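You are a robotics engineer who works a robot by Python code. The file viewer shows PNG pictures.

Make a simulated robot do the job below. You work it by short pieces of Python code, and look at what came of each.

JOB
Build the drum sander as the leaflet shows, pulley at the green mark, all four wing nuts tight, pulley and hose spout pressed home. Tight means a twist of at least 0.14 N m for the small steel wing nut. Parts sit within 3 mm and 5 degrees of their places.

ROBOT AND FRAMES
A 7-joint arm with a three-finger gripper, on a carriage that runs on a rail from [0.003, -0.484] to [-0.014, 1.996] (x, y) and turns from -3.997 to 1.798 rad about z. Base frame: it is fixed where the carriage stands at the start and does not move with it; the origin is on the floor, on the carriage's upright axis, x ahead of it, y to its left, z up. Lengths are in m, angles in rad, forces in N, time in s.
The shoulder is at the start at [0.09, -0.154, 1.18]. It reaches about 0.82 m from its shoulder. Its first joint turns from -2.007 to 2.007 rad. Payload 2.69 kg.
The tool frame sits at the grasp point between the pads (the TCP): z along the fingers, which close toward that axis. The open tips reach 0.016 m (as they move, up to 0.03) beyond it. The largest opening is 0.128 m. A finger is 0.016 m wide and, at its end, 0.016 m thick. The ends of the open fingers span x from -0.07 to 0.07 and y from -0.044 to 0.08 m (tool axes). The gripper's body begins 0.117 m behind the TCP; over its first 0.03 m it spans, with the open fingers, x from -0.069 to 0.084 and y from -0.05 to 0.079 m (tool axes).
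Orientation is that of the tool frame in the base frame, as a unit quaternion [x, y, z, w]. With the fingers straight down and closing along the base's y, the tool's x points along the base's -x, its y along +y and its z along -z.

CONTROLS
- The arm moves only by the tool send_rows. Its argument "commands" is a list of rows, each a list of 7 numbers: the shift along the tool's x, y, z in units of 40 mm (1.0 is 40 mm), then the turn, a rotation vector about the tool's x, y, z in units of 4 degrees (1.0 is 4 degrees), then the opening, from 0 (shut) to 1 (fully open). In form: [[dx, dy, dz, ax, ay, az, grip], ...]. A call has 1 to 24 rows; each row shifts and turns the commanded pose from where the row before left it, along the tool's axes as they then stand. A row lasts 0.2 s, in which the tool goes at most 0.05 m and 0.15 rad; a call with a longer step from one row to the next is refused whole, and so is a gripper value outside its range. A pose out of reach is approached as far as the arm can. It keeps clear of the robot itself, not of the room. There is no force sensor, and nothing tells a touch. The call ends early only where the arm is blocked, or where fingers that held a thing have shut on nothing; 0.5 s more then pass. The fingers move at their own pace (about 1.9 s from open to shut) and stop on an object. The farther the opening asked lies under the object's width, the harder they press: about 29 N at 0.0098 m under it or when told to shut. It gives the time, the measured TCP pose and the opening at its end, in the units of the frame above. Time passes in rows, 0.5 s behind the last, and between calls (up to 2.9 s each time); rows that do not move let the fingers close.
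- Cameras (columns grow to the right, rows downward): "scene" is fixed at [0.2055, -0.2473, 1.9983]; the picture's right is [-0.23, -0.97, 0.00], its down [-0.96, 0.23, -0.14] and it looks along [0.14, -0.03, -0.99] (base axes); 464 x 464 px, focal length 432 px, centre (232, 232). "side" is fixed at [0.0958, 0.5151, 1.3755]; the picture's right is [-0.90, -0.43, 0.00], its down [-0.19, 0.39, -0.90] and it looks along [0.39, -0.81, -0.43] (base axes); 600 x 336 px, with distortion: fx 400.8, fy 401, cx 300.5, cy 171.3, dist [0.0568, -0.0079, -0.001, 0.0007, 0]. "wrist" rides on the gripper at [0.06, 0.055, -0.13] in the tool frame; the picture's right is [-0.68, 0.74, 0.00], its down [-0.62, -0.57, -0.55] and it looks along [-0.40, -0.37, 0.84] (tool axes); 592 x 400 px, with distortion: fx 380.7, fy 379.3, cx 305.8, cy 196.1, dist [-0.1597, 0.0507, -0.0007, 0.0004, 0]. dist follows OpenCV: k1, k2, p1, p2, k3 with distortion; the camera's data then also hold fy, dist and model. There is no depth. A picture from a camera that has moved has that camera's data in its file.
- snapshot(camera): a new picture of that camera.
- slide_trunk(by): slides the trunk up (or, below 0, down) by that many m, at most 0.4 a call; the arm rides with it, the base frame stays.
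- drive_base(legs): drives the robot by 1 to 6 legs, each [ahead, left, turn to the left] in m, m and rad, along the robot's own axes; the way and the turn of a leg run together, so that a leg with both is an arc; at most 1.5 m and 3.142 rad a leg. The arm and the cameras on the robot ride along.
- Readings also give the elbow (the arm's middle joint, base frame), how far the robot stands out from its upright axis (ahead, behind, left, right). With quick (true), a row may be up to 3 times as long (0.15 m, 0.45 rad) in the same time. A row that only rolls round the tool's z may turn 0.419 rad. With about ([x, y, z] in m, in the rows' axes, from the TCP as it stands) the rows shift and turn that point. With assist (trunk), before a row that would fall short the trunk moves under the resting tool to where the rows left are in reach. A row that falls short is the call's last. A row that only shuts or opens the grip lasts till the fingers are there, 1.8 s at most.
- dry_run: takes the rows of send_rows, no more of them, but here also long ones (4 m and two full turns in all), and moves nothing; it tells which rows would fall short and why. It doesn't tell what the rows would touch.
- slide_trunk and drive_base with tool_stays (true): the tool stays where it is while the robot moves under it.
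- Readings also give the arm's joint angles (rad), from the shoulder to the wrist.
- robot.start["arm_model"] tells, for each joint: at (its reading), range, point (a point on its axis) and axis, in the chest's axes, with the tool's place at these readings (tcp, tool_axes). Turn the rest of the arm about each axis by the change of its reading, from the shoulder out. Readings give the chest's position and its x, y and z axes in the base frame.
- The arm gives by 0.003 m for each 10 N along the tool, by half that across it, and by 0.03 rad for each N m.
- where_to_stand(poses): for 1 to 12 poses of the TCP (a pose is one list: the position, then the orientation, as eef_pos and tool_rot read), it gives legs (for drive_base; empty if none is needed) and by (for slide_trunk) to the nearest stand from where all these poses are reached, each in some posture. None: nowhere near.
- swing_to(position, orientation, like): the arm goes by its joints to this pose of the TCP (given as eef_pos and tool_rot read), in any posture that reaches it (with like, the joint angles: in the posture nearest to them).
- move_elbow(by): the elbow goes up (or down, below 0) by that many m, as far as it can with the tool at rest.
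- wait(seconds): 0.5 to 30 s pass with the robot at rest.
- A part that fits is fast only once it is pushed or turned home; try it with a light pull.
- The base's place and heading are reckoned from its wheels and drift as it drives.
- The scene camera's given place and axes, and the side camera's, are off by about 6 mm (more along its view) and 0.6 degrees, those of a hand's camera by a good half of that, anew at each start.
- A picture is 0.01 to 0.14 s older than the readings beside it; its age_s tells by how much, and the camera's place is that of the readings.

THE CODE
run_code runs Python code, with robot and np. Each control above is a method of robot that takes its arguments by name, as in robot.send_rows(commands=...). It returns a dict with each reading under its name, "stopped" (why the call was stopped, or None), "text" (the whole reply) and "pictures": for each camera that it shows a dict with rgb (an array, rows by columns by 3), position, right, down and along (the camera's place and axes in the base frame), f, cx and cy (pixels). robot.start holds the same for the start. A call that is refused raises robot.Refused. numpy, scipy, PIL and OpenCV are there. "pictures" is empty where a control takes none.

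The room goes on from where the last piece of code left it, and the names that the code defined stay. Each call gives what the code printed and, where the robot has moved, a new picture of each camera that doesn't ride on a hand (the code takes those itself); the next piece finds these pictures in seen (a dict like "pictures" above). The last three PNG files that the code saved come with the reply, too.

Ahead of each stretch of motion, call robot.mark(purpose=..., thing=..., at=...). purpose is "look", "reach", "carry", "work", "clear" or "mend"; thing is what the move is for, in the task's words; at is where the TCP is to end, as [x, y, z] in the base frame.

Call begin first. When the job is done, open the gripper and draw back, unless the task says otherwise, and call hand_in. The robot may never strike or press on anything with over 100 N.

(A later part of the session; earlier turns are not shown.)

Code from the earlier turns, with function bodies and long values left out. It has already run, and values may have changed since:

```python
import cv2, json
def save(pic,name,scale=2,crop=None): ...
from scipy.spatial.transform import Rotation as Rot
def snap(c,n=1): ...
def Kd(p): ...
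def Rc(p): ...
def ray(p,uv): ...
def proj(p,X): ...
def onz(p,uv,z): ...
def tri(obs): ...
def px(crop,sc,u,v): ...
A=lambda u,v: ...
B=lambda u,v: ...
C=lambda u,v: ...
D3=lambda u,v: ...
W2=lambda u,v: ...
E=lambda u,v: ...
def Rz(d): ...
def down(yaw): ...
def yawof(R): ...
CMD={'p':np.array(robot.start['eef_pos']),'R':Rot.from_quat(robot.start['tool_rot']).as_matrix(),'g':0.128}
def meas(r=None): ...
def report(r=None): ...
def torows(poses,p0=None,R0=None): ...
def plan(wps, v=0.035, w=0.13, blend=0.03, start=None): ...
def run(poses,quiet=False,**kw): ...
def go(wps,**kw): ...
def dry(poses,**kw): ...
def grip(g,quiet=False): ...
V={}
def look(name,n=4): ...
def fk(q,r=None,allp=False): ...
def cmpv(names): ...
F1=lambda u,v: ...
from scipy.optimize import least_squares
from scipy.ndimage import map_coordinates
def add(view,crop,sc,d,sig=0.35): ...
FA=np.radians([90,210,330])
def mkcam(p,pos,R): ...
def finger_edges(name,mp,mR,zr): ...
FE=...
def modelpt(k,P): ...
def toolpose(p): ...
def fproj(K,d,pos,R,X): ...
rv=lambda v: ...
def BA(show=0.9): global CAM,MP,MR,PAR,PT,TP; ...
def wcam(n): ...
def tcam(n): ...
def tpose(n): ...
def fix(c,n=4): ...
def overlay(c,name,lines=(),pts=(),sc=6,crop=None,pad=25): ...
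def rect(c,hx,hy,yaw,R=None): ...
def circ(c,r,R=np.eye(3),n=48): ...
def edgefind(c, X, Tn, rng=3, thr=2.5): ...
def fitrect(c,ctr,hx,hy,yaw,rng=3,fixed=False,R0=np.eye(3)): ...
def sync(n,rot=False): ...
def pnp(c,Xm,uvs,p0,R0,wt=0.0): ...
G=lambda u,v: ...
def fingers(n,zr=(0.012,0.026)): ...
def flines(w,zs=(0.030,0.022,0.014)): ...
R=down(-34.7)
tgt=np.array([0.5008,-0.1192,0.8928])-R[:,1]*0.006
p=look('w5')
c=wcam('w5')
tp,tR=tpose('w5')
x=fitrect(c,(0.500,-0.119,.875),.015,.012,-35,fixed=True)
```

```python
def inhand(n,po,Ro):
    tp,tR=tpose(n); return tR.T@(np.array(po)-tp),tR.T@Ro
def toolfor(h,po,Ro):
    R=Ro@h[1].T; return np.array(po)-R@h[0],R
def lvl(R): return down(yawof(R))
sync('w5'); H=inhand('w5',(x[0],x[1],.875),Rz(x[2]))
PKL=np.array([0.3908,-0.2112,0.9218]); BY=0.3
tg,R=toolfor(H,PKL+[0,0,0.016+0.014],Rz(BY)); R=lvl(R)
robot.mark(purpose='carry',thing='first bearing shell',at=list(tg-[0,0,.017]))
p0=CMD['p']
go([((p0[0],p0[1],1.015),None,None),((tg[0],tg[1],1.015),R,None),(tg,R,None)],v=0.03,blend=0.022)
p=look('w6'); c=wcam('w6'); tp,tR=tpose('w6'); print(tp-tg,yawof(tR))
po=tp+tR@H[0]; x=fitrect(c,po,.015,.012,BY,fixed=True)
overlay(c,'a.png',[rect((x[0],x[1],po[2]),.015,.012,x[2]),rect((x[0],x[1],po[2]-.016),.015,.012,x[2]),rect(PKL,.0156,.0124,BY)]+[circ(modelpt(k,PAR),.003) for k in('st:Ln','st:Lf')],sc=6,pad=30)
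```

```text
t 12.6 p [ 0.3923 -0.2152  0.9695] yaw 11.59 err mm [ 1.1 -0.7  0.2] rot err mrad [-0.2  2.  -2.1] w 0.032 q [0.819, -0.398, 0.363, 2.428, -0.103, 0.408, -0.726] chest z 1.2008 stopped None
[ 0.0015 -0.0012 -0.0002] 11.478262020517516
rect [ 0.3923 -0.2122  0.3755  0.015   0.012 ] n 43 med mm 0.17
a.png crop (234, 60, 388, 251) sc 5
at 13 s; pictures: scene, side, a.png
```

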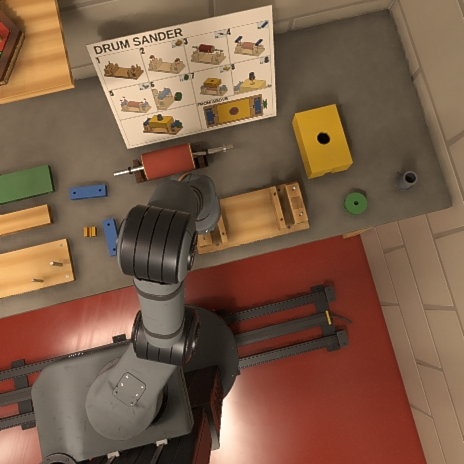

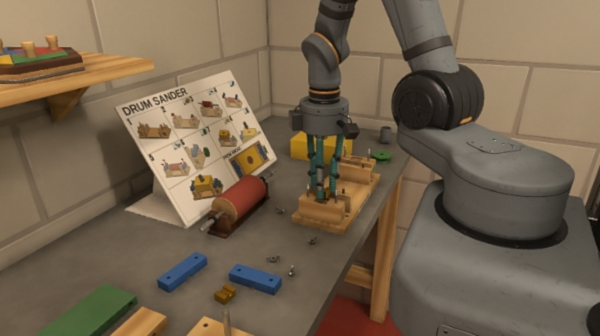

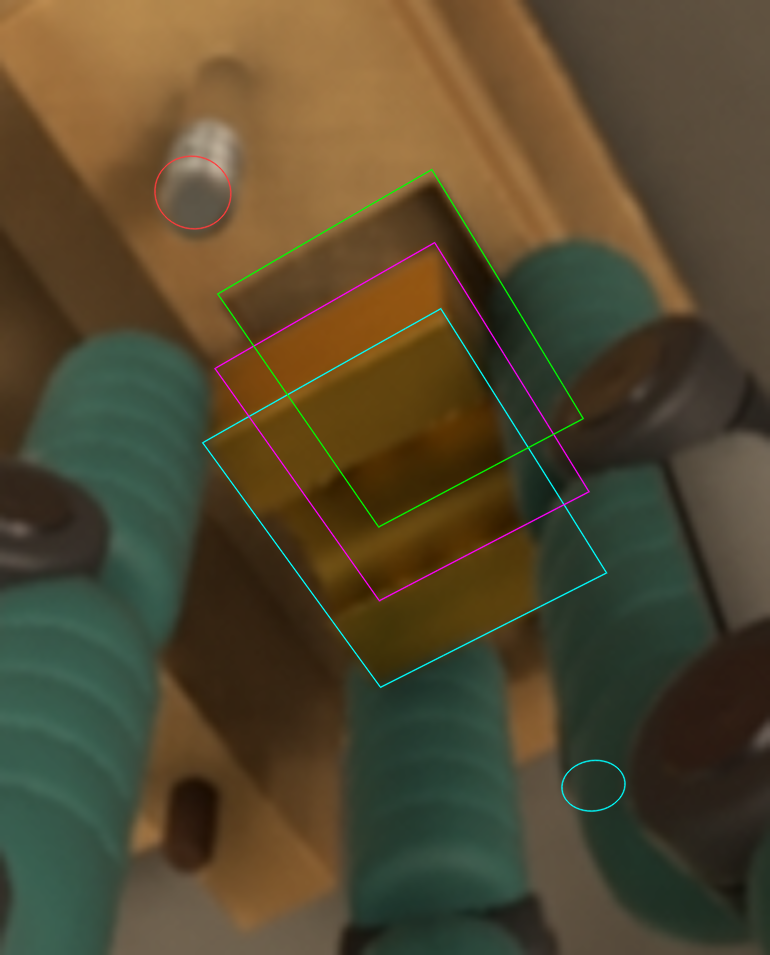

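```python
save(V['w6'],'a.png',2); save(V['w6'],'b.png',9,(240,50,380,210))
```

```text
at 13 s; pictures: a.png, b.png
```

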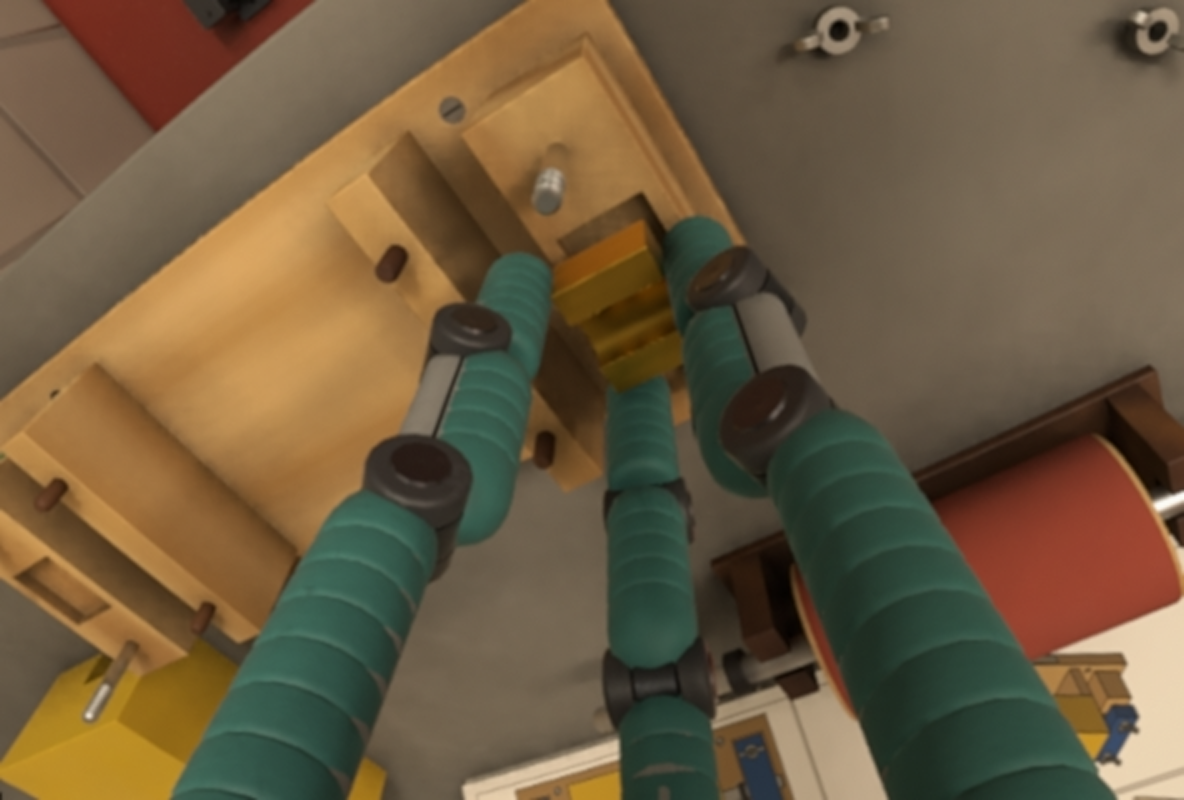

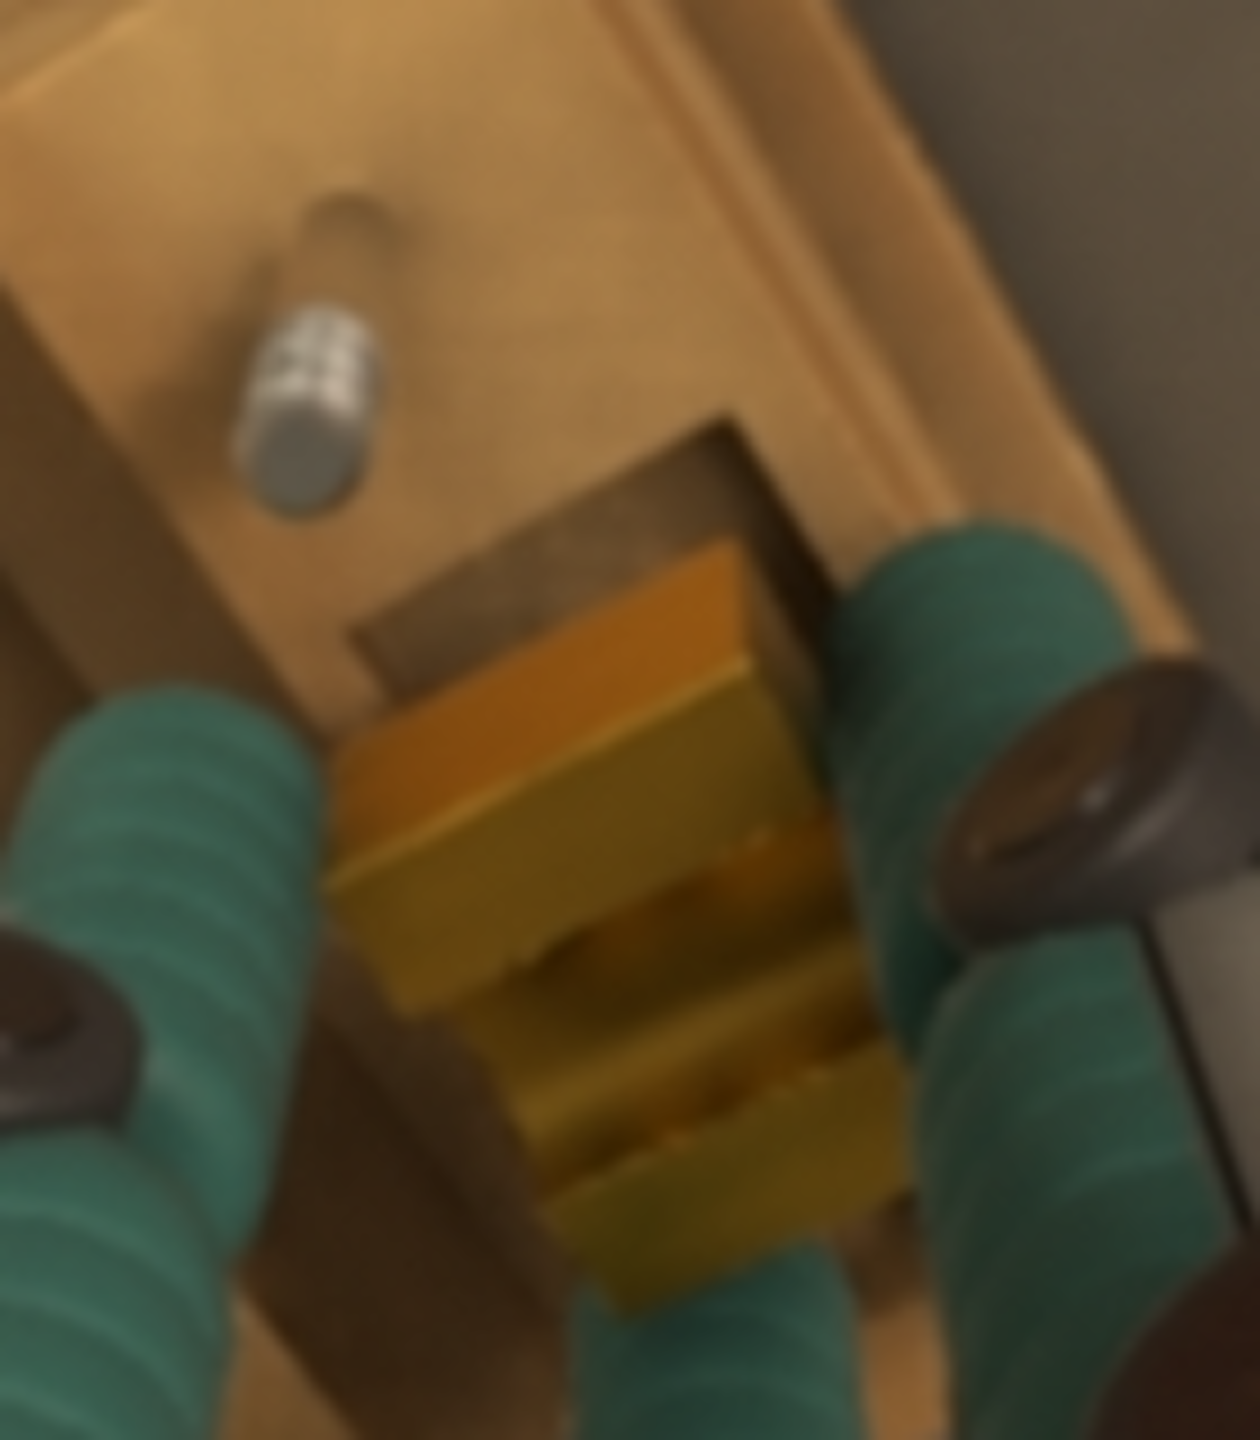

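```python
add('w6',(240,50),9,{'pk:Lno':(730,411),'pk:Lni':(344,632),'st:Ln':(301,462)},0.3)
add('w6',(0,0),2,{'sc:Ln':(452,110),'bk:Lni':(462,133),'bk:Lno':(581,55),'wl:Lno':(368,173),'wl:Lfo':(601,474),'dt:Ln':(387,270),'dt:Lf':(543,458),'dt:Rn':(46,502),'dt:Rf':(199,625),'pk:Rni':(46,556),'pk:Rno':(15,577),'pk:Rfo':(78,626),'pk:Rfi':(109,606),'bk:Rfi':(189,655),'bk:Rfo':(144,675),'st:Rf':(89,717),'n2':(839,31),'n3':(1157,32),'h4':(116,719)},0.5)
FE+=finger_edges('w4',MP,MR,(0.012,0.025))
BA()
G=lambda u,v:px((240,50),9,u,v)
c=wcam('w6')
Xm=np.array([(-15,-12,0),(-15,12,0),(15,-12,0),(-15,12,-16),(-15,-12,-16),(6.2,-12,0),(-6.2,-12,0)])/1000
po,Ro=pnp(c,Xm,[G(322,882),G(752,650),G(624,1326),G(735,536),G(338,752),G(539,1208),G(412,1021)],(0.392,-0.212,.952),Rz(0),10)
print('bottom',po-Ro[:,2]*.016)
for u in[G(735,536),G(338,752)]: print(onz(c,u,po[2]-.016))
for u in[G(730,411),G(344,632)]: print(onz(c,u,PAR['zb']))
print(tpose('w6')[0]+tpose('w6')[1]@H[0])
```

```text
cost 126.18518288056306 528 145
[[-3.4  1.4  5.3 -0.6 -0.4 -2.2]
 [ 0.1  2.7  1.   9.4  0.5 -1.2]
 [ 1.7  0.  -3.4  0.  -2.2  0.6]
 [ 0.   0.1  0.1  0.5 -0.8  0.4]
 [ 0.2  0.  -0.3 -0.8  0.  -0.2]
 [ 0.2 -0.3  0.3 -0.1  0.3  0.7]
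 [-0.4  0.1 -0.1  0.5  0.1 -0.1]]
mount sd [0.24 0.21 0.85 1.2  1.27 1.03]
bx=391.8(0.4) by=-336.1(0.4) byaw=4.7(1.3) L=125.0(0.2) s=33.9(0.1) zb=921.8(0.9) pkx=15.4(0.1) pky=12.1(0.1) zpb=916.8(1.2) zst=956.1(0.9) zpl=876.2(0.9) plx=64.8(0.2) ply=149.8(0.3) zt=858.9(1.0) bkx=49.8(0.1) bky=16.7(0.1) dx=34.0(0.1) dy=75.7(0.2) zd=931.9(0.9) wx=54.5(0.2) wyo=83.2(0.3) zw=921.7(0.9) scx=52.0(0.2) scy=97.1(0.3) fr=7.7(0.0) rho0=8.2(0.1) tip0=16.0(0.5) tip1=30.1(0.6)
  res w2 pb:Lni [-0.85 -1.5 ]
  res w2 sb:Lf [ 0.07 -1.11]
  res w0 pl:Rn [0.46 0.83]
  res w0 pk:Rni [-0.34 -1.13]
  res w0 pk:Rno [-1.25 -0.52]
  res w6 wl:Lfo [ 1.07 -0.46]
  res w6 pk:Rfi [ 2.16 -0.03]
  res w6 bk:Rfo [-2.11  0.59]
finger rms mm 0.19522071972122582
pnp [ 0.3927 -0.2123  0.9501] euler zyx [-1.2  -0.18 -0.89] res [-0.3  0.1  0.   0.1 -0.   0.2  0.1 -0.  -0.1  0.1  0.  -0.4  0.2 -0.1 -0.2 -0. ]
bottom [ 0.3927 -0.2126  0.9341]
[ 0.3779 -0.2003  0.9341]
[ 0.3775 -0.2242  0.9341]
[ 0.3757 -0.1989  0.9218]
[ 0.3757 -0.2236  0.9218]
[ 0.3919 -0.2123  0.9515]
at 13 s; pictures: none, as the robot has not moved
```

```python
def nudge(d,dyaw=0,g=None,v=0.012,quiet=False):
    return run(plan([(CMD['p']+np.array(d)/1000,Rz(dyaw)@CMD['R'],g)],v=v),quiet)
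H=inhand('w6',(0.3921,-0.2119,0.9515),Rz(-1.1)); sync('w6'); PKL=np.array([0.3912,-0.2111,0.9218])
nudge((-0.85,0.85,-11.7),1.4)
def locate(n,keys_uv,crop,sc,sig=0.35):
    p0,R0=toolpose(V[n]);K,d=Kd(V[n]);X=np.array([PT[k] if k in PT else modelpt(k,PAR) for k in keys_uv]);U=np.array([px(crop,sc,*u) for u in keys_uv.values()])
    def f(x):
        R=rv(x[3:])@R0; return np.r_[(fproj(K,d,p0+x[:3]+R@MP,R@MR,X)-U).ravel()/sig,x[:3]/.0004,x[3:]/.0012]
    so=least_squares(f,np.zeros(6),x_scale=.001);x=so.x;R=rv(x[3:])@R0;TP[n]=(p0+x[:3],R);CAM[n]=mkcam(V[n],TP[n][0]+R@MP,R@MR);print('locate',(1000*x).round(1),(so.fun[:-6]*sig).round(1))
def shellview(n,PK,side='L'):
    c=wcam(n); tp,tR=tpose(n); po=tp+tR@H[0]; Ro=tR@H[1]; print('shell top',po,'minus pocket mm',(1000*(po-PK)).round(1),'yaw',yawof(Ro))
    overlay(c,'a.png',[rect(po,.015,.012,0,Ro),rect(po-Ro[:,2]*.016,.015,.012,0,Ro),rect(PK,.0156,.0124,BY),circ(modelpt('st:%sn'%side,PAR),.003)],sc=8,pad=14)
look('w7'); shellview('w7',PKL)
```

```text
t 13.4 p [ 0.3921 -0.2153  0.9569] yaw 13.21 err mm [ 0.7 -0.5 -0.4] rot err mrad [1.5 4.2 1.8] w 0.032 q [0.822, -0.403, 0.405, 2.442, -0.089, 0.347, -0.735] chest z 1.2007 stopped None
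shell top [ 0.3912 -0.2111  0.9396] minus pocket mm [-0.   0.  17.8] yaw 0.6214382902936499
a.png crop (250, 90, 368, 211) sc 8
at 13 s; pictures: scene, side, a.png
```

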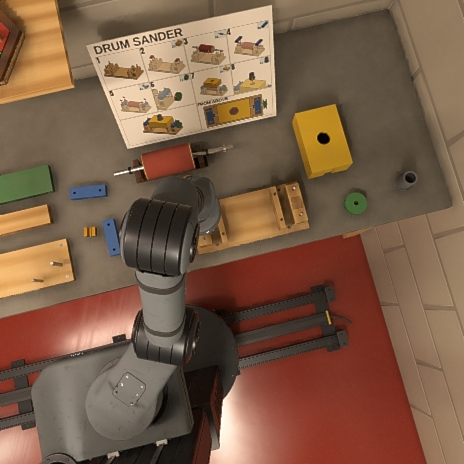

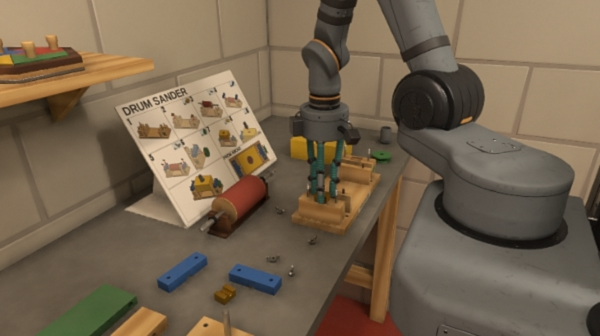

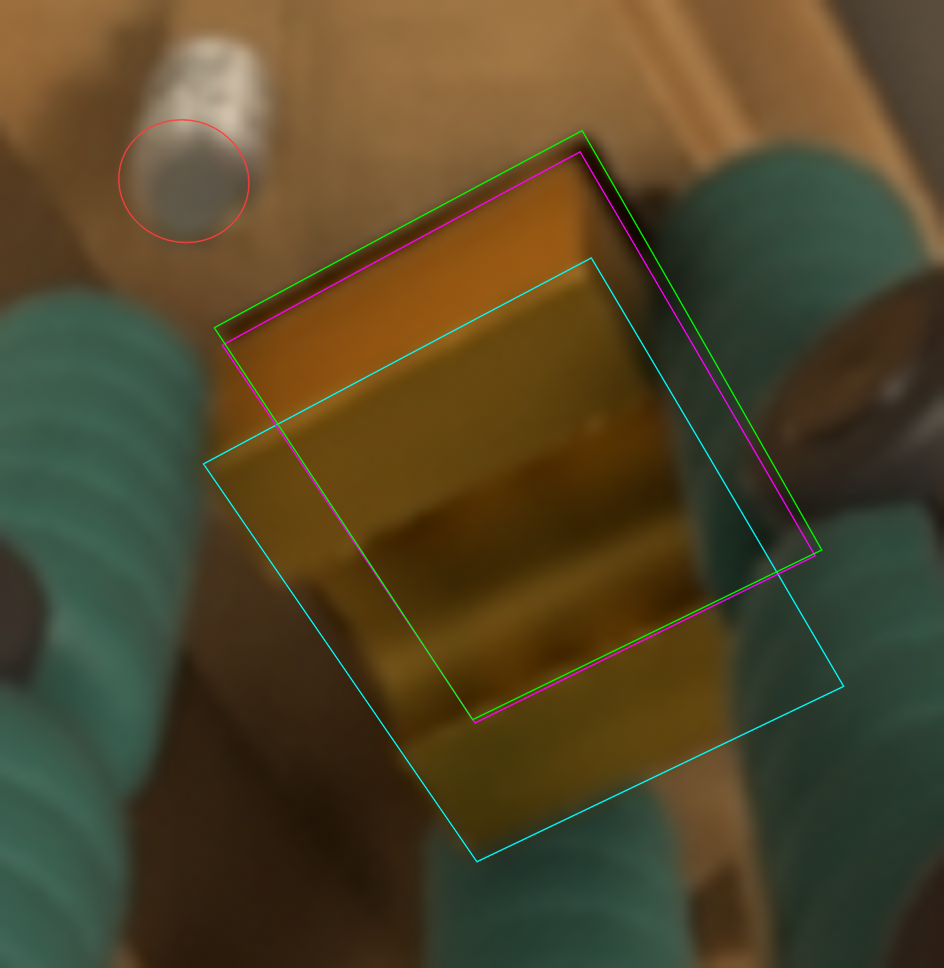

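```python
nudge((-0.2,0.1,-4.6))
look('w8'); shellview('w8',PKL)
```

```text
t 14.0 p [ 0.391  -0.2149  0.9554] yaw 13.21 err mm [-0.2 -0.2  2.7] rot err mrad [-0.2  2.   1.8] w 0.032 q [0.822, -0.403, 0.412, 2.443, -0.089, 0.333, -0.728] chest z 1.2009 stopped None
shell top [ 0.3903 -0.2112  0.9377] minus pocket mm [-0.9 -0.1 15.9] yaw 0.58989071719012
a.png crop (251, 94, 368, 211) sc 8
at 14 s; pictures: scene, side, a.png
```

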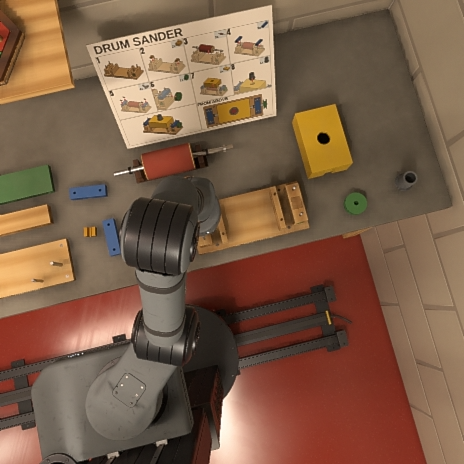

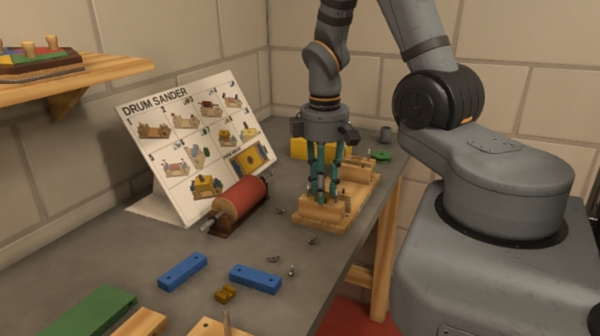

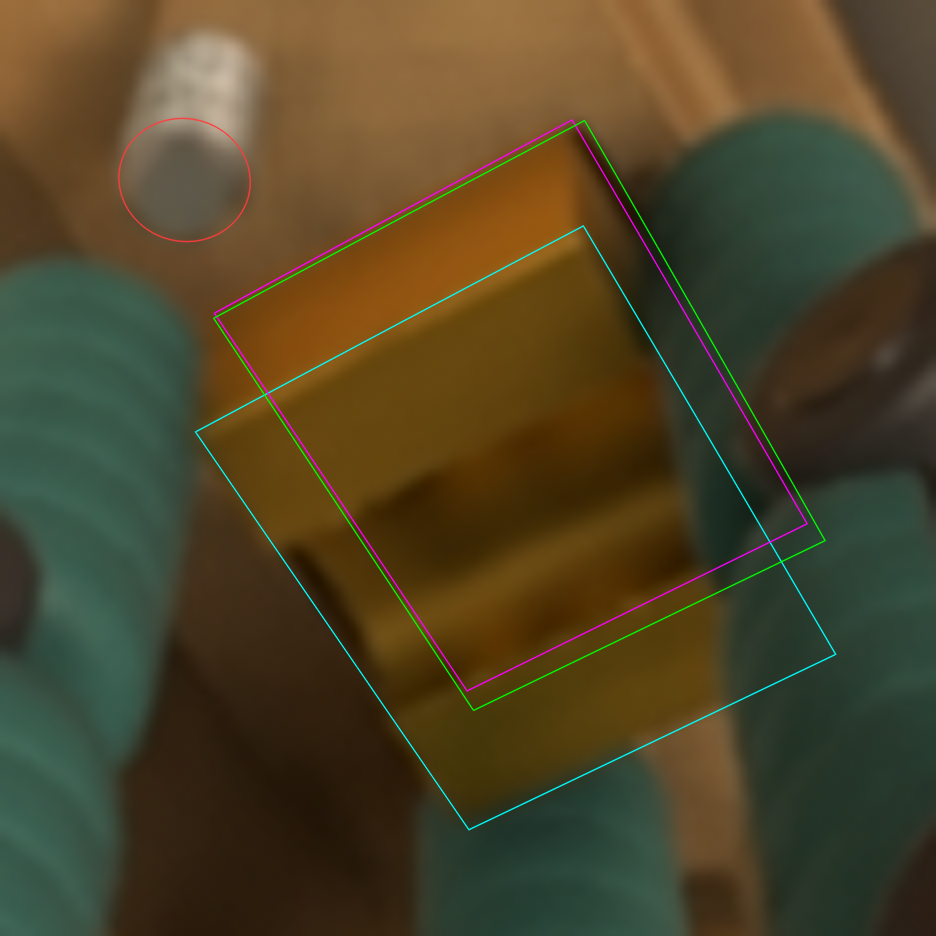

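```python
def seq(ds,quiet=False):
    # ds: (dx,dy,dz in mm[,dyaw[,g]]) steps, one row each
    p,R,g=CMD['p'],CMD['R'],CMD['g'];o=[]
    for d in ds:
        p=p+np.array(d[:3])/1000
        if len(d)>3: R=Rz(d[3])@R
        if len(d)>4: g=d[4]
        o.append((p,R,g))
    return run(o,quiet)
seq([(0.2,0.1,2.4),(0.4,0.2,0),(0,0,-0.8),(0,0,-1.6)])
look('w9'); shellview('w9',PKL)
```

```text
t 15.0 p [ 0.3912 -0.2149  0.9551] yaw 13.21 err mm [-0.6 -0.5  2.4] rot err mrad [-0.5  4.   1.8] w 0.032 q [0.82, -0.403, 0.414, 2.443, -0.087, 0.333, -0.73] chest z 1.2009 stopped None
shell top [ 0.3904 -0.2109  0.9374] minus pocket mm [-0.8  0.2 15.6] yaw 0.6341988850442707
a.png crop (250, 94, 368, 211) sc 8
at 15 s; pictures: scene, side, a.png
```

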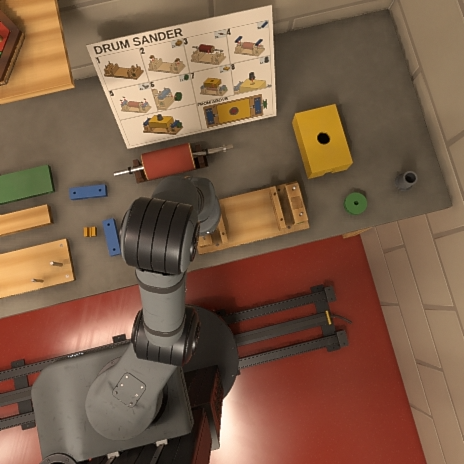

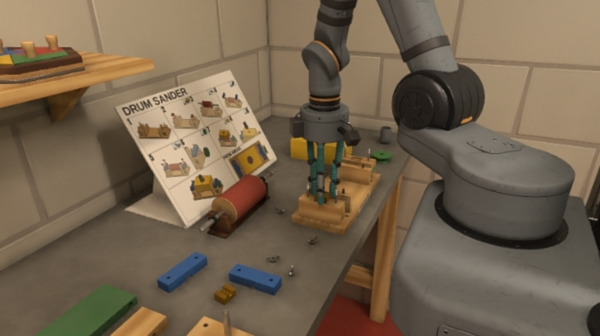

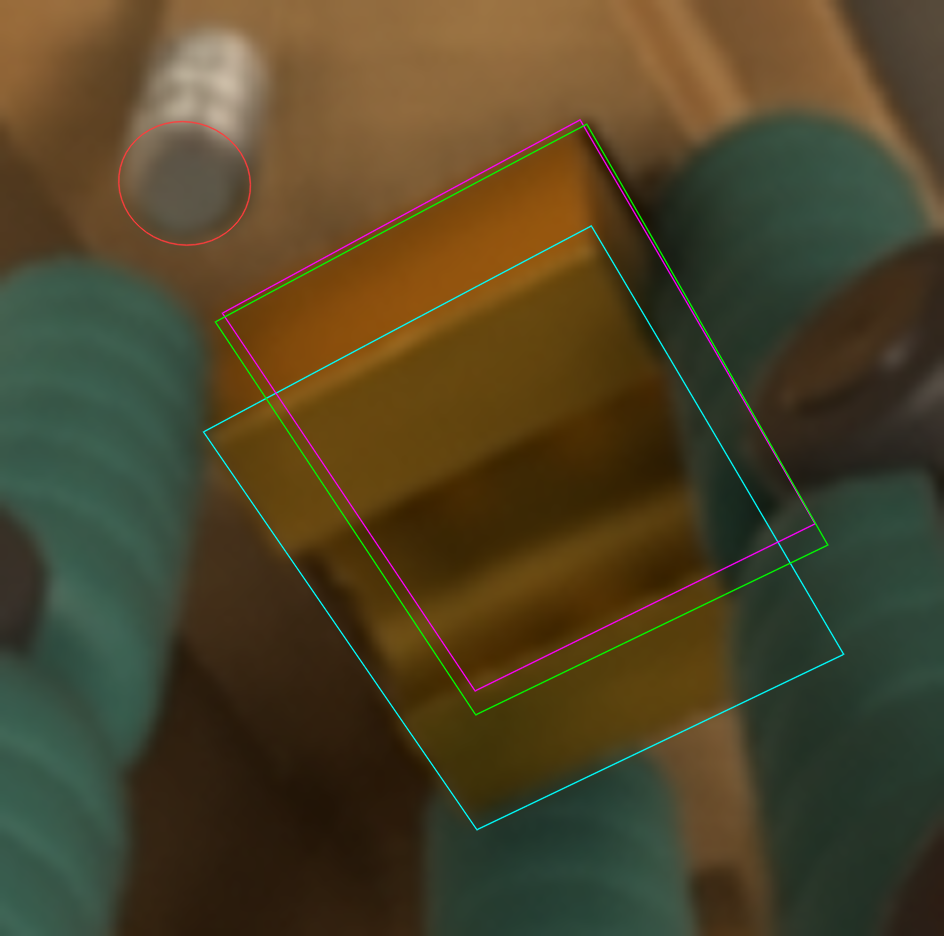

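```python
def fmask(p):
    # pixels of the fingers, from the opening
    w=p['rd']['gripper_width'];c=mkcam(p,MP,MR);m=np.zeros(p['rgb'].shape[:2],np.uint8)
    im=p['rgb'].astype(int); m[((im[...,1]-im[...,0])>6)&((im[...,2]-im[...,0])>2)]=1
    for a in FA:
        pts=[]
        for z,dr,r in[(0.012,0.001,.010),(-0.009,0.010,.014),(-0.05,0.011,.015)]:
            rho=w/2+.008+dr; pts.append(proj(c,circ((rho*np.cos(a),rho*np.sin(a),z),r)))
        cv2.fillConvexPoly(m,cv2.convexHull(np.vstack(pts).astype(np.int32)),1)
    return cv2.dilate(m,np.ones((5,5),np.uint8))
ALLK=[f'{t}:{s}{x}{o}' for t in('pk','bk') for s in'LR' for x in'nf' for o in'io']+[f'{t}:{s}{x}' for t in('st','pl','dt','sc') for s in'LR' for x in'nf']+[f'wl:{s}{x}o' for s in'LR' for x in'nf']
def track(n,refs,extra=('n1','n2','n3'),skip=(),h=8,verbose=False):
    p0,R0=toolpose(V[n]);K,d=Kd(V[n]);c=mkcam(V[n],p0+R0@MP,R0@MR);m1=fmask(V[n]);Xs=[];Us=[];Ks=[]
    g1=V[n]['rgb'].astype(np.float32).mean(2)
    for ref in refs:
        cr=wcam(ref);m0=fmask(V[ref]);g0=V[ref]['rgb'].astype(np.float32).mean(2)
        for k in ALLK+[e for e in extra if e in PT]:
            if any(k.startswith(s) for s in skip): continue
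            X=PT[k] if k in PT else modelpt(k,PAR); ok=True
            for cc,m in((c,m1),(cr,m0)):
                Y=(X-cc['position'])@Rc(cc)
                if Y[2]<.05 or abs(Y[0]/Y[2])>1 or abs(Y[1]/Y[2])>.7: ok=False;break
                u=proj(cc,X).round().astype(int)
                if not(h+6<u[0]<592-h-7 and h+6<u[1]<400-h-7) or m[u[1]-h:u[1]+h+1,u[0]-h:u[0]+h+1].any(): ok=False;break
            if not ok: continue
            u=proj(c,X);ui=u.round().astype(int);gx,gy=np.meshgrid(np.arange(-h,h+1)+ui[0],np.arange(-h,h+1)+ui[1])
            xn=cv2.undistortPointsIter(np.stack([gx,gy],-1).reshape(-1,1,2).astype(float),K,d,None,None,(3,30,1e-8))[:,0]
            v=np.c_[xn,np.ones(len(xn))]@Rc(c).T;W=c['position']+v*((X[2]-c['position'][2])/v[:,2])[:,None];ur=proj(cr,W)
            T=map_coordinates(g0,[ur[:,1],ur[:,0]],order=1).reshape(gx.shape).astype(np.float32)
            S=g1[ui[1]-h-5:ui[1]+h+6,ui[0]-h-5:ui[0]+h+6]
            up=lambda a:cv2.resize(a,None,fx=8,fy=8,interpolation=cv2.INTER_CUBIC)
            sc=cv2.matchTemplate(up(S),up(T),cv2.TM_CCOEFF_NORMED);j,i=np.unravel_index(sc.argmax(),sc.shape)
            if sc.max()<0.88 or min(i,j)<2 or max(i,j)>78 or T.std()<3: continue
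            Xs.append(X);Us.append(u+np.array([i,j])/8-5);Ks.append(k)
    if len(Xs)==0: print('no points'); return
    Xs=np.array(Xs);Us=np.array(Us)
    def f(x):
        R=rv(x[3:])@R0; return np.r_[(fproj(K,d,p0+x[:3]+R@MP,R@MR,Xs)-Us).ravel()/.25,x[:3]/.0005,x[3:]/.0012]
    so=least_squares(f,np.zeros(6),x_scale=.001,loss='soft_l1');x=so.x;R=rv(x[3:])@R0;TP[n]=(p0+x[:3],R);CAM[n]=mkcam(V[n],TP[n][0]+R@MP,R@MR)
    print('track',n,len(Xs),'pts, corr',(1000*x).round(1),'med px %.2f'%np.median(np.abs(so.fun[:-6]*.25)),'tcp',TP[n][0],'rot',(1000*Rot.from_matrix(R@lvl(R).T).as_rotvec()).round(1)[:2],'yaw %.2f'%yawof(R))
    if verbose: print(list(zip(Ks,(so.fun[:-6]*.25).reshape(-1,2).round(1).tolist())))
for n in['w7','w8','w9']:
    track(n,['w6']); tp,tR=tpose(n); print('   shell-pocket',(1000*(tp+tR@H[0]-PKL)).round(2),'tcp-cmd',(1000*(tp-V[n]['cmd']['p'])).round(2),'tcp-fk',(1000*(tp-fk(V[n]['rd']['joint angles'],V[n]['rd'])[0])).round(2))
shellview('w9',PKL)
```

```text
track w7 15 pts, corr [-0.4 -0.3  0.5 -0.9  0.  -0.3] med px 0.11 tcp [ 0.3911 -0.2152  0.9576] rot [1.5 5. ] yaw 13.17
   shell-pocket [-0.4  -0.3  18.29] tcp-cmd [-0.29 -0.34  0.29] tcp-fk [ 0.78 -0.78 -0.28]
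track w8 15 pts, corr [-0.1  0.1  0.4  0.5  0.1  0.1] med px 0.13 tcp [ 0.3905 -0.2149  0.9556] rot [0.8 2. ] yaw 13.17
   shell-pocket [-0.95 -0.01 16.27] tcp-cmd [-0.7  -0.14  2.87] tcp-fk [-0.22  0.   -0.91]
track w9 15 pts, corr [ 0.2 -0.2  0.3  0.2  0.3 -0.3] med px 0.12 tcp [ 0.3909 -0.2149  0.9552] rot [0.9 3.4] yaw 13.19
   shell-pocket [-0.62 -0.02 15.86] tcp-cmd [-0.94 -0.45  2.46] tcp-fk [-0.01 -1.01 -0.82]
shell top [ 0.3906 -0.2111  0.9377] minus pocket mm [-0.6 -0.  15.9] yaw 0.6183152064936795
a.png crop (250, 93, 368, 211) sc 8
at 15 s; pictures: a.png
```

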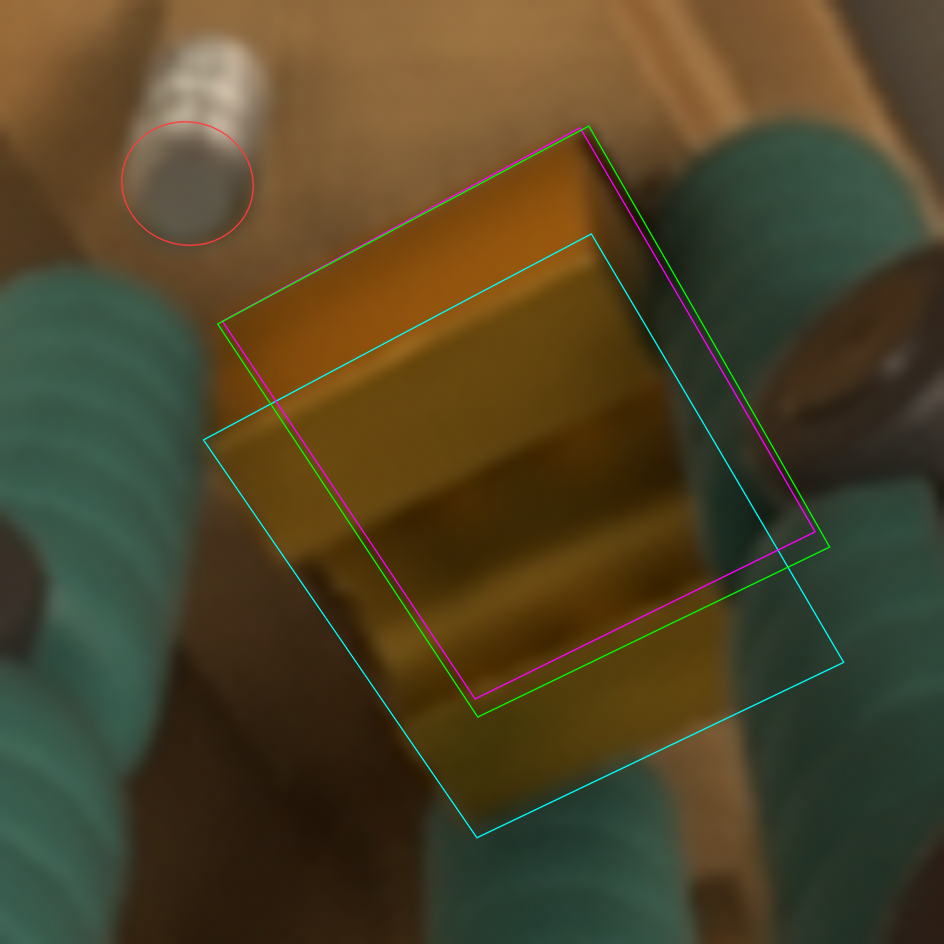

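```python
seq([(0.3,0,3.0),(0.6,0,0.2),(0,0,-0.8),(0,0,-1.2),(0,0,-1.4)])
look('w10'); track('w10',['w6']); shellview('w10',PKL)
```

```text
t 16.3 p [ 0.3929 -0.2143  0.9534] yaw 13.21 err mm [0.2 0.1 0.9] rot err mrad [1.8 2.2 1.8] w 0.032 q [0.82, -0.403, 0.422, 2.442, -0.082, 0.325, -0.728] chest z 1.2008 stopped None
track w10 14 pts, corr [-0.4 -0.6  0.5 -0.6  0.1 -0.2] med px 0.12 tcp [ 0.3921 -0.2148  0.9537] rot [1.7 3. ] yaw 13.15
shell top [ 0.3918 -0.2111  0.9361] minus pocket mm [ 0.6  0.  14.3] yaw 0.5806313022917501
a.png crop (248, 92, 368, 211) sc 8
at 16 s; pictures: scene, side, a.png
```

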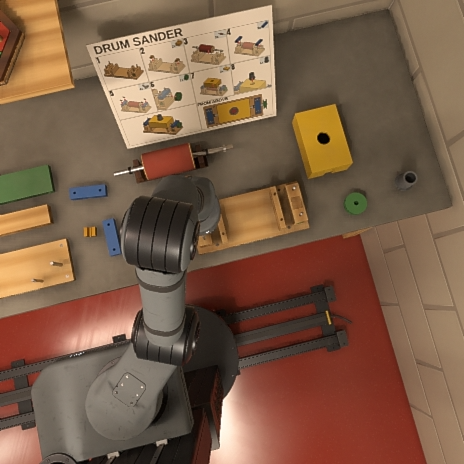

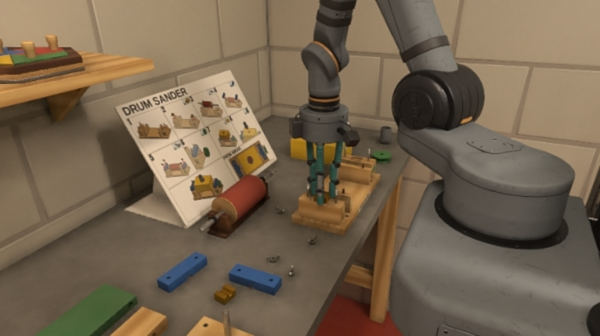

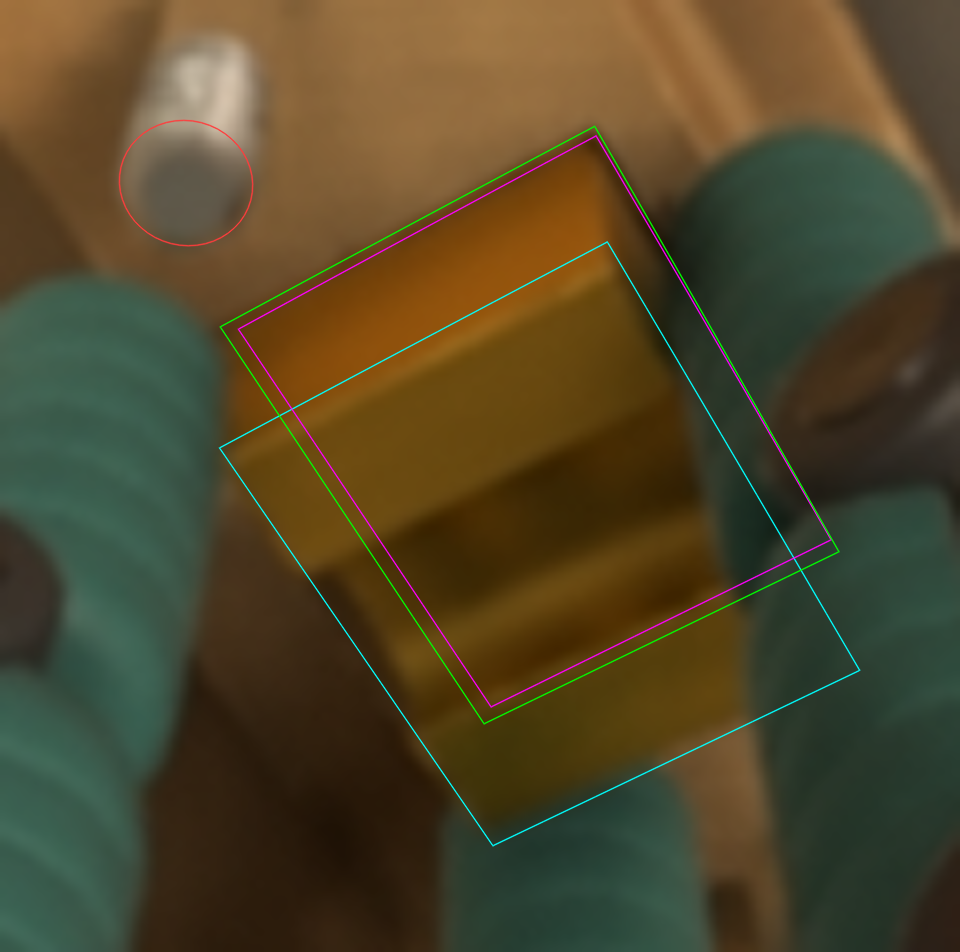

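```python
robot.mark(purpose='clear',thing='first bearing shell',at=list(CMD['p']+[0,0,.045]))
seq([(0,0,0,0,0.038)])
look('w11'); track('w11',['w6'])
overlay(wcam('w11'),'a.png',[rect(PKL+[0,0,.010],.015,.012,BY),rect(PKL,.0156,.0124,BY)],sc=8,pad=14)
# second shell from the fixed cameras
cs=fix('scene',6); cd=fix('side',6)
for u in[(165,679),(250,675),(253,746),(167,750)]: print(onz(cs,A(*u),.875))
for u in[(414,772),(486,714),(547,735),(476,795)]: print(onz(cd,E(*u),.875))
```

```text
t 16.8 p [ 0.3928 -0.2142  0.9536] yaw 13.21 err mm [0.1 0.2 1.1] rot err mrad [1.8 2.2 1.8] w 0.0375 q [0.82, -0.403, 0.421, 2.443, -0.082, 0.325, -0.728] chest z 1.2008 stopped None
track w11 15 pts, corr [-0.3 -0.6 -0.3 -0.5  0.  -0.7] med px 0.14 tcp [ 0.392  -0.2147  0.9531] rot [1.7 2.7] yaw 13.11
a.png crop (260, 93, 367, 206) sc 8
[0.4689 0.0941 0.875 ]
[0.4629 0.0626 0.875 ]
[0.436  0.0666 0.875 ]
[0.4421 0.0984 0.875 ]
[0.467  0.0951 0.875 ]
[0.4622 0.066  0.875 ]
[0.4404 0.0659 0.875 ]
[0.4452 0.0952 0.875 ]
at 17 s; pictures: scene, side, a.png
```

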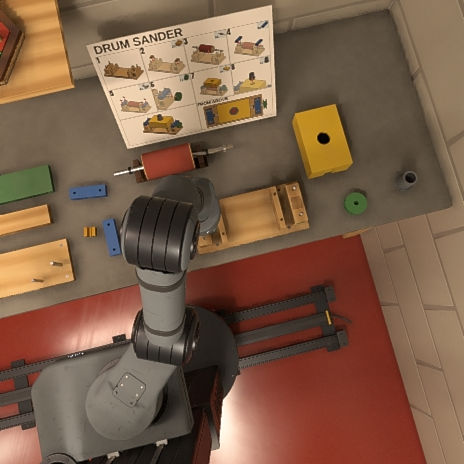

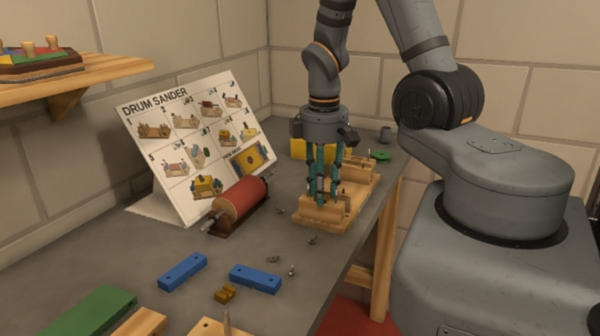

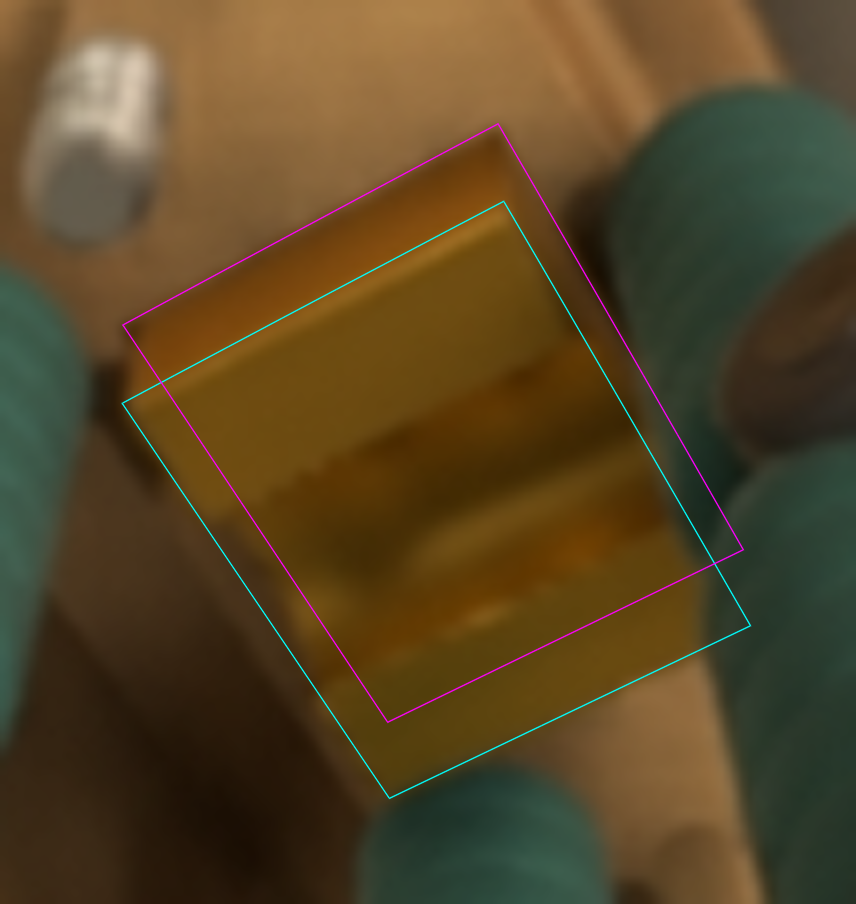

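```python
R=down(80.3); tgt=np.array([0.4528,0.0804,0.8928])-R[:,1]*0.0056
robot.mark(purpose='reach',thing='second bearing shell',at=list(tgt))
p0=CMD['p']
pl=plan([((p0[0],p0[1],1.012),None,None),((tgt[0],tgt[1],0.985),R,0.041),((tgt[0],tgt[1],0.925),R,None)],blend=0.022)
dry(pl); run(pl)
p=look('w12'); c=wcam('w12'); tp,tR=tpose('w12'); print(tp,yawof(tR))
x=fitrect(c,(0.4528,0.0804,.875),.015,.012,80.3,fixed=True)
overlay(c,'a.png',[rect((x[0],x[1],.875),.015,.012,x[2]),rect((x[0],x[1],.859),.015,.012,x[2])],sc=2,crop=(0,0,592,400))
```

```text
every row is in reach
t 20.2 p [0.4576 0.0793 0.9267] yaw 80.18 err mm [-0.7 -0.2  1.7] rot err mrad [-4.1  1.8 -2. ] w 0.0405 q [0.33, -0.815, 0.576, 2.292, -0.087, 0.321, -0.988] chest z 1.2007 stopped None
[0.4575 0.0796 0.9263] 80.13490209472899
rect [ 0.4531  0.0816 80.8349  0.015   0.012 ] n 46 med mm 0.11
at 20 s; pictures: scene, side, a.png
```

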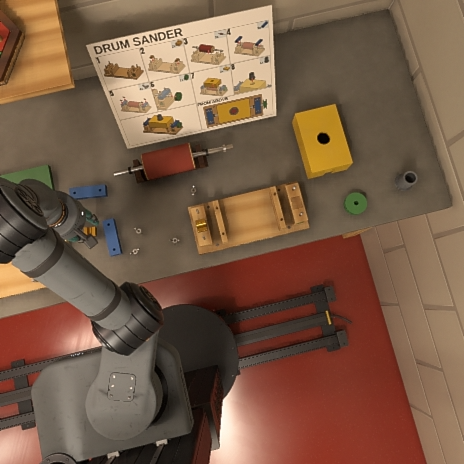

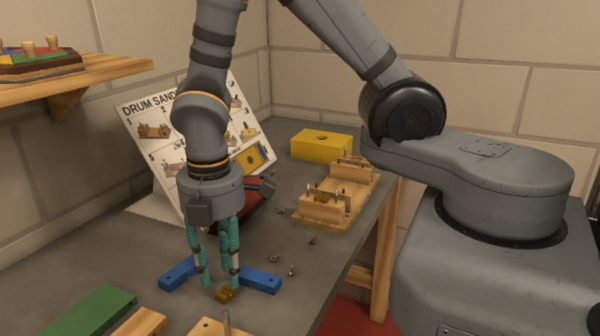

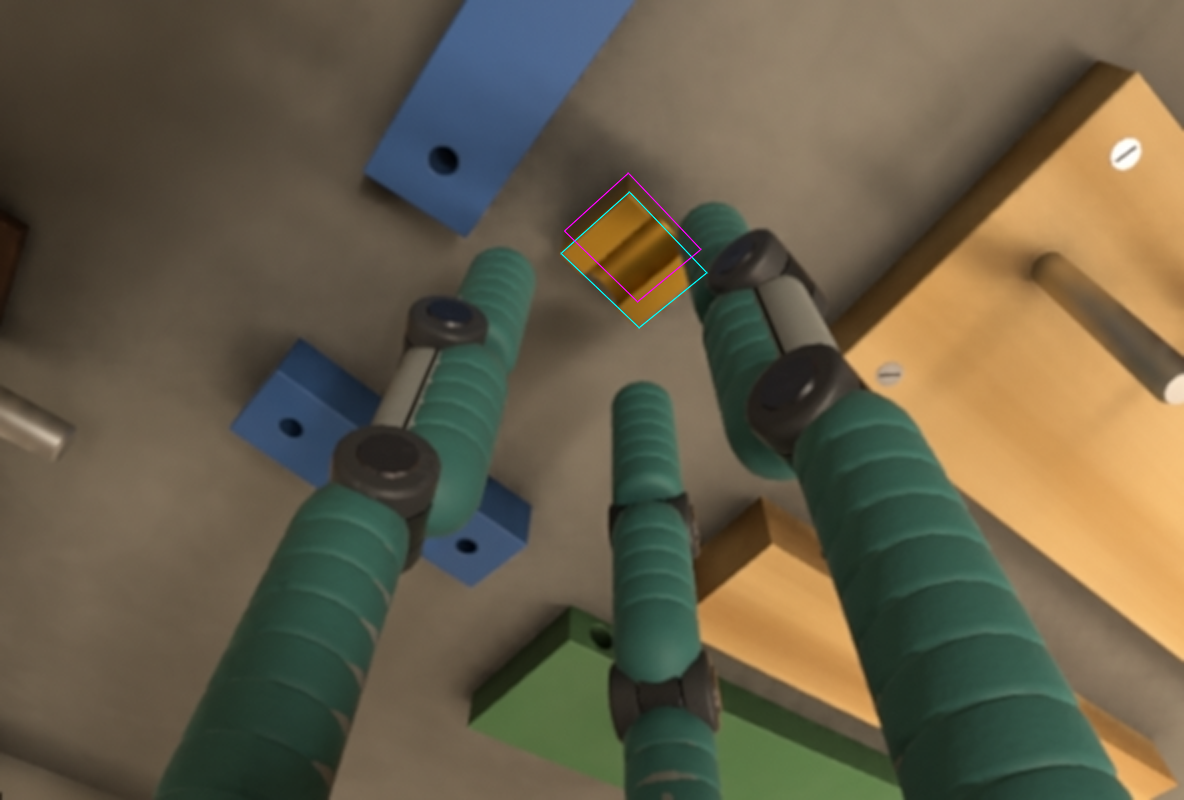

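```python
add('w12',(0,0),2,{'cB1':(443.5,160),'cA2':(290.5,427.5),'cA1':(467,546)},0.4)
sync('w12'); CMD['R']=Rz(-0.15)@CMD['R']
R=down(81.3); tgt=np.array([0.4531,0.0816,0.8930])-R[:,1]*0.0054
robot.mark(purpose='reach',thing='second bearing shell',at=list(tgt))
go([((tgt[0],tgt[1],0.912),R,None),(tgt,R,None)],v=0.02)
p=look('w13'); c=wcam('w13'); tp,tR=tpose('w13'); print(tp,yawof(tR))
x=fitrect(c,(0.4531,0.0816,.875),.015,.012,80.8,fixed=True)
h=tR.T@(np.array([x[0],x[1],.875])-tp); print('in tool',h)
if abs(h[0])<0.0008 and 0.0047<h[1]<0.007:
    grip(0.0298)
    p=look('w14'); c=wcam('w14'); tp,tR=tpose('w14'); print(tp,yawof(tR))
save(c,'a.png',7,(230,60,400,230))
```

```text
t 21.4 p [0.4575 0.081  0.8907] yaw 81.81 err mm [-0.9  0.2 -2.3] rot err mrad [-4.1  1.7  8.9] w 0.0405 q [0.337, -0.827, 0.702, 2.279, -0.059, 0.192, -0.97] chest z 1.2007 stopped None
[0.4577 0.0811 0.892 ] 81.62566994999355
rect [ 0.4529  0.0814 80.4293  0.015   0.012 ] n 54 med mm 0.14
in tool [0.0003 0.0047 0.017 ]
at 21 s; pictures: scene, side, a.png
```

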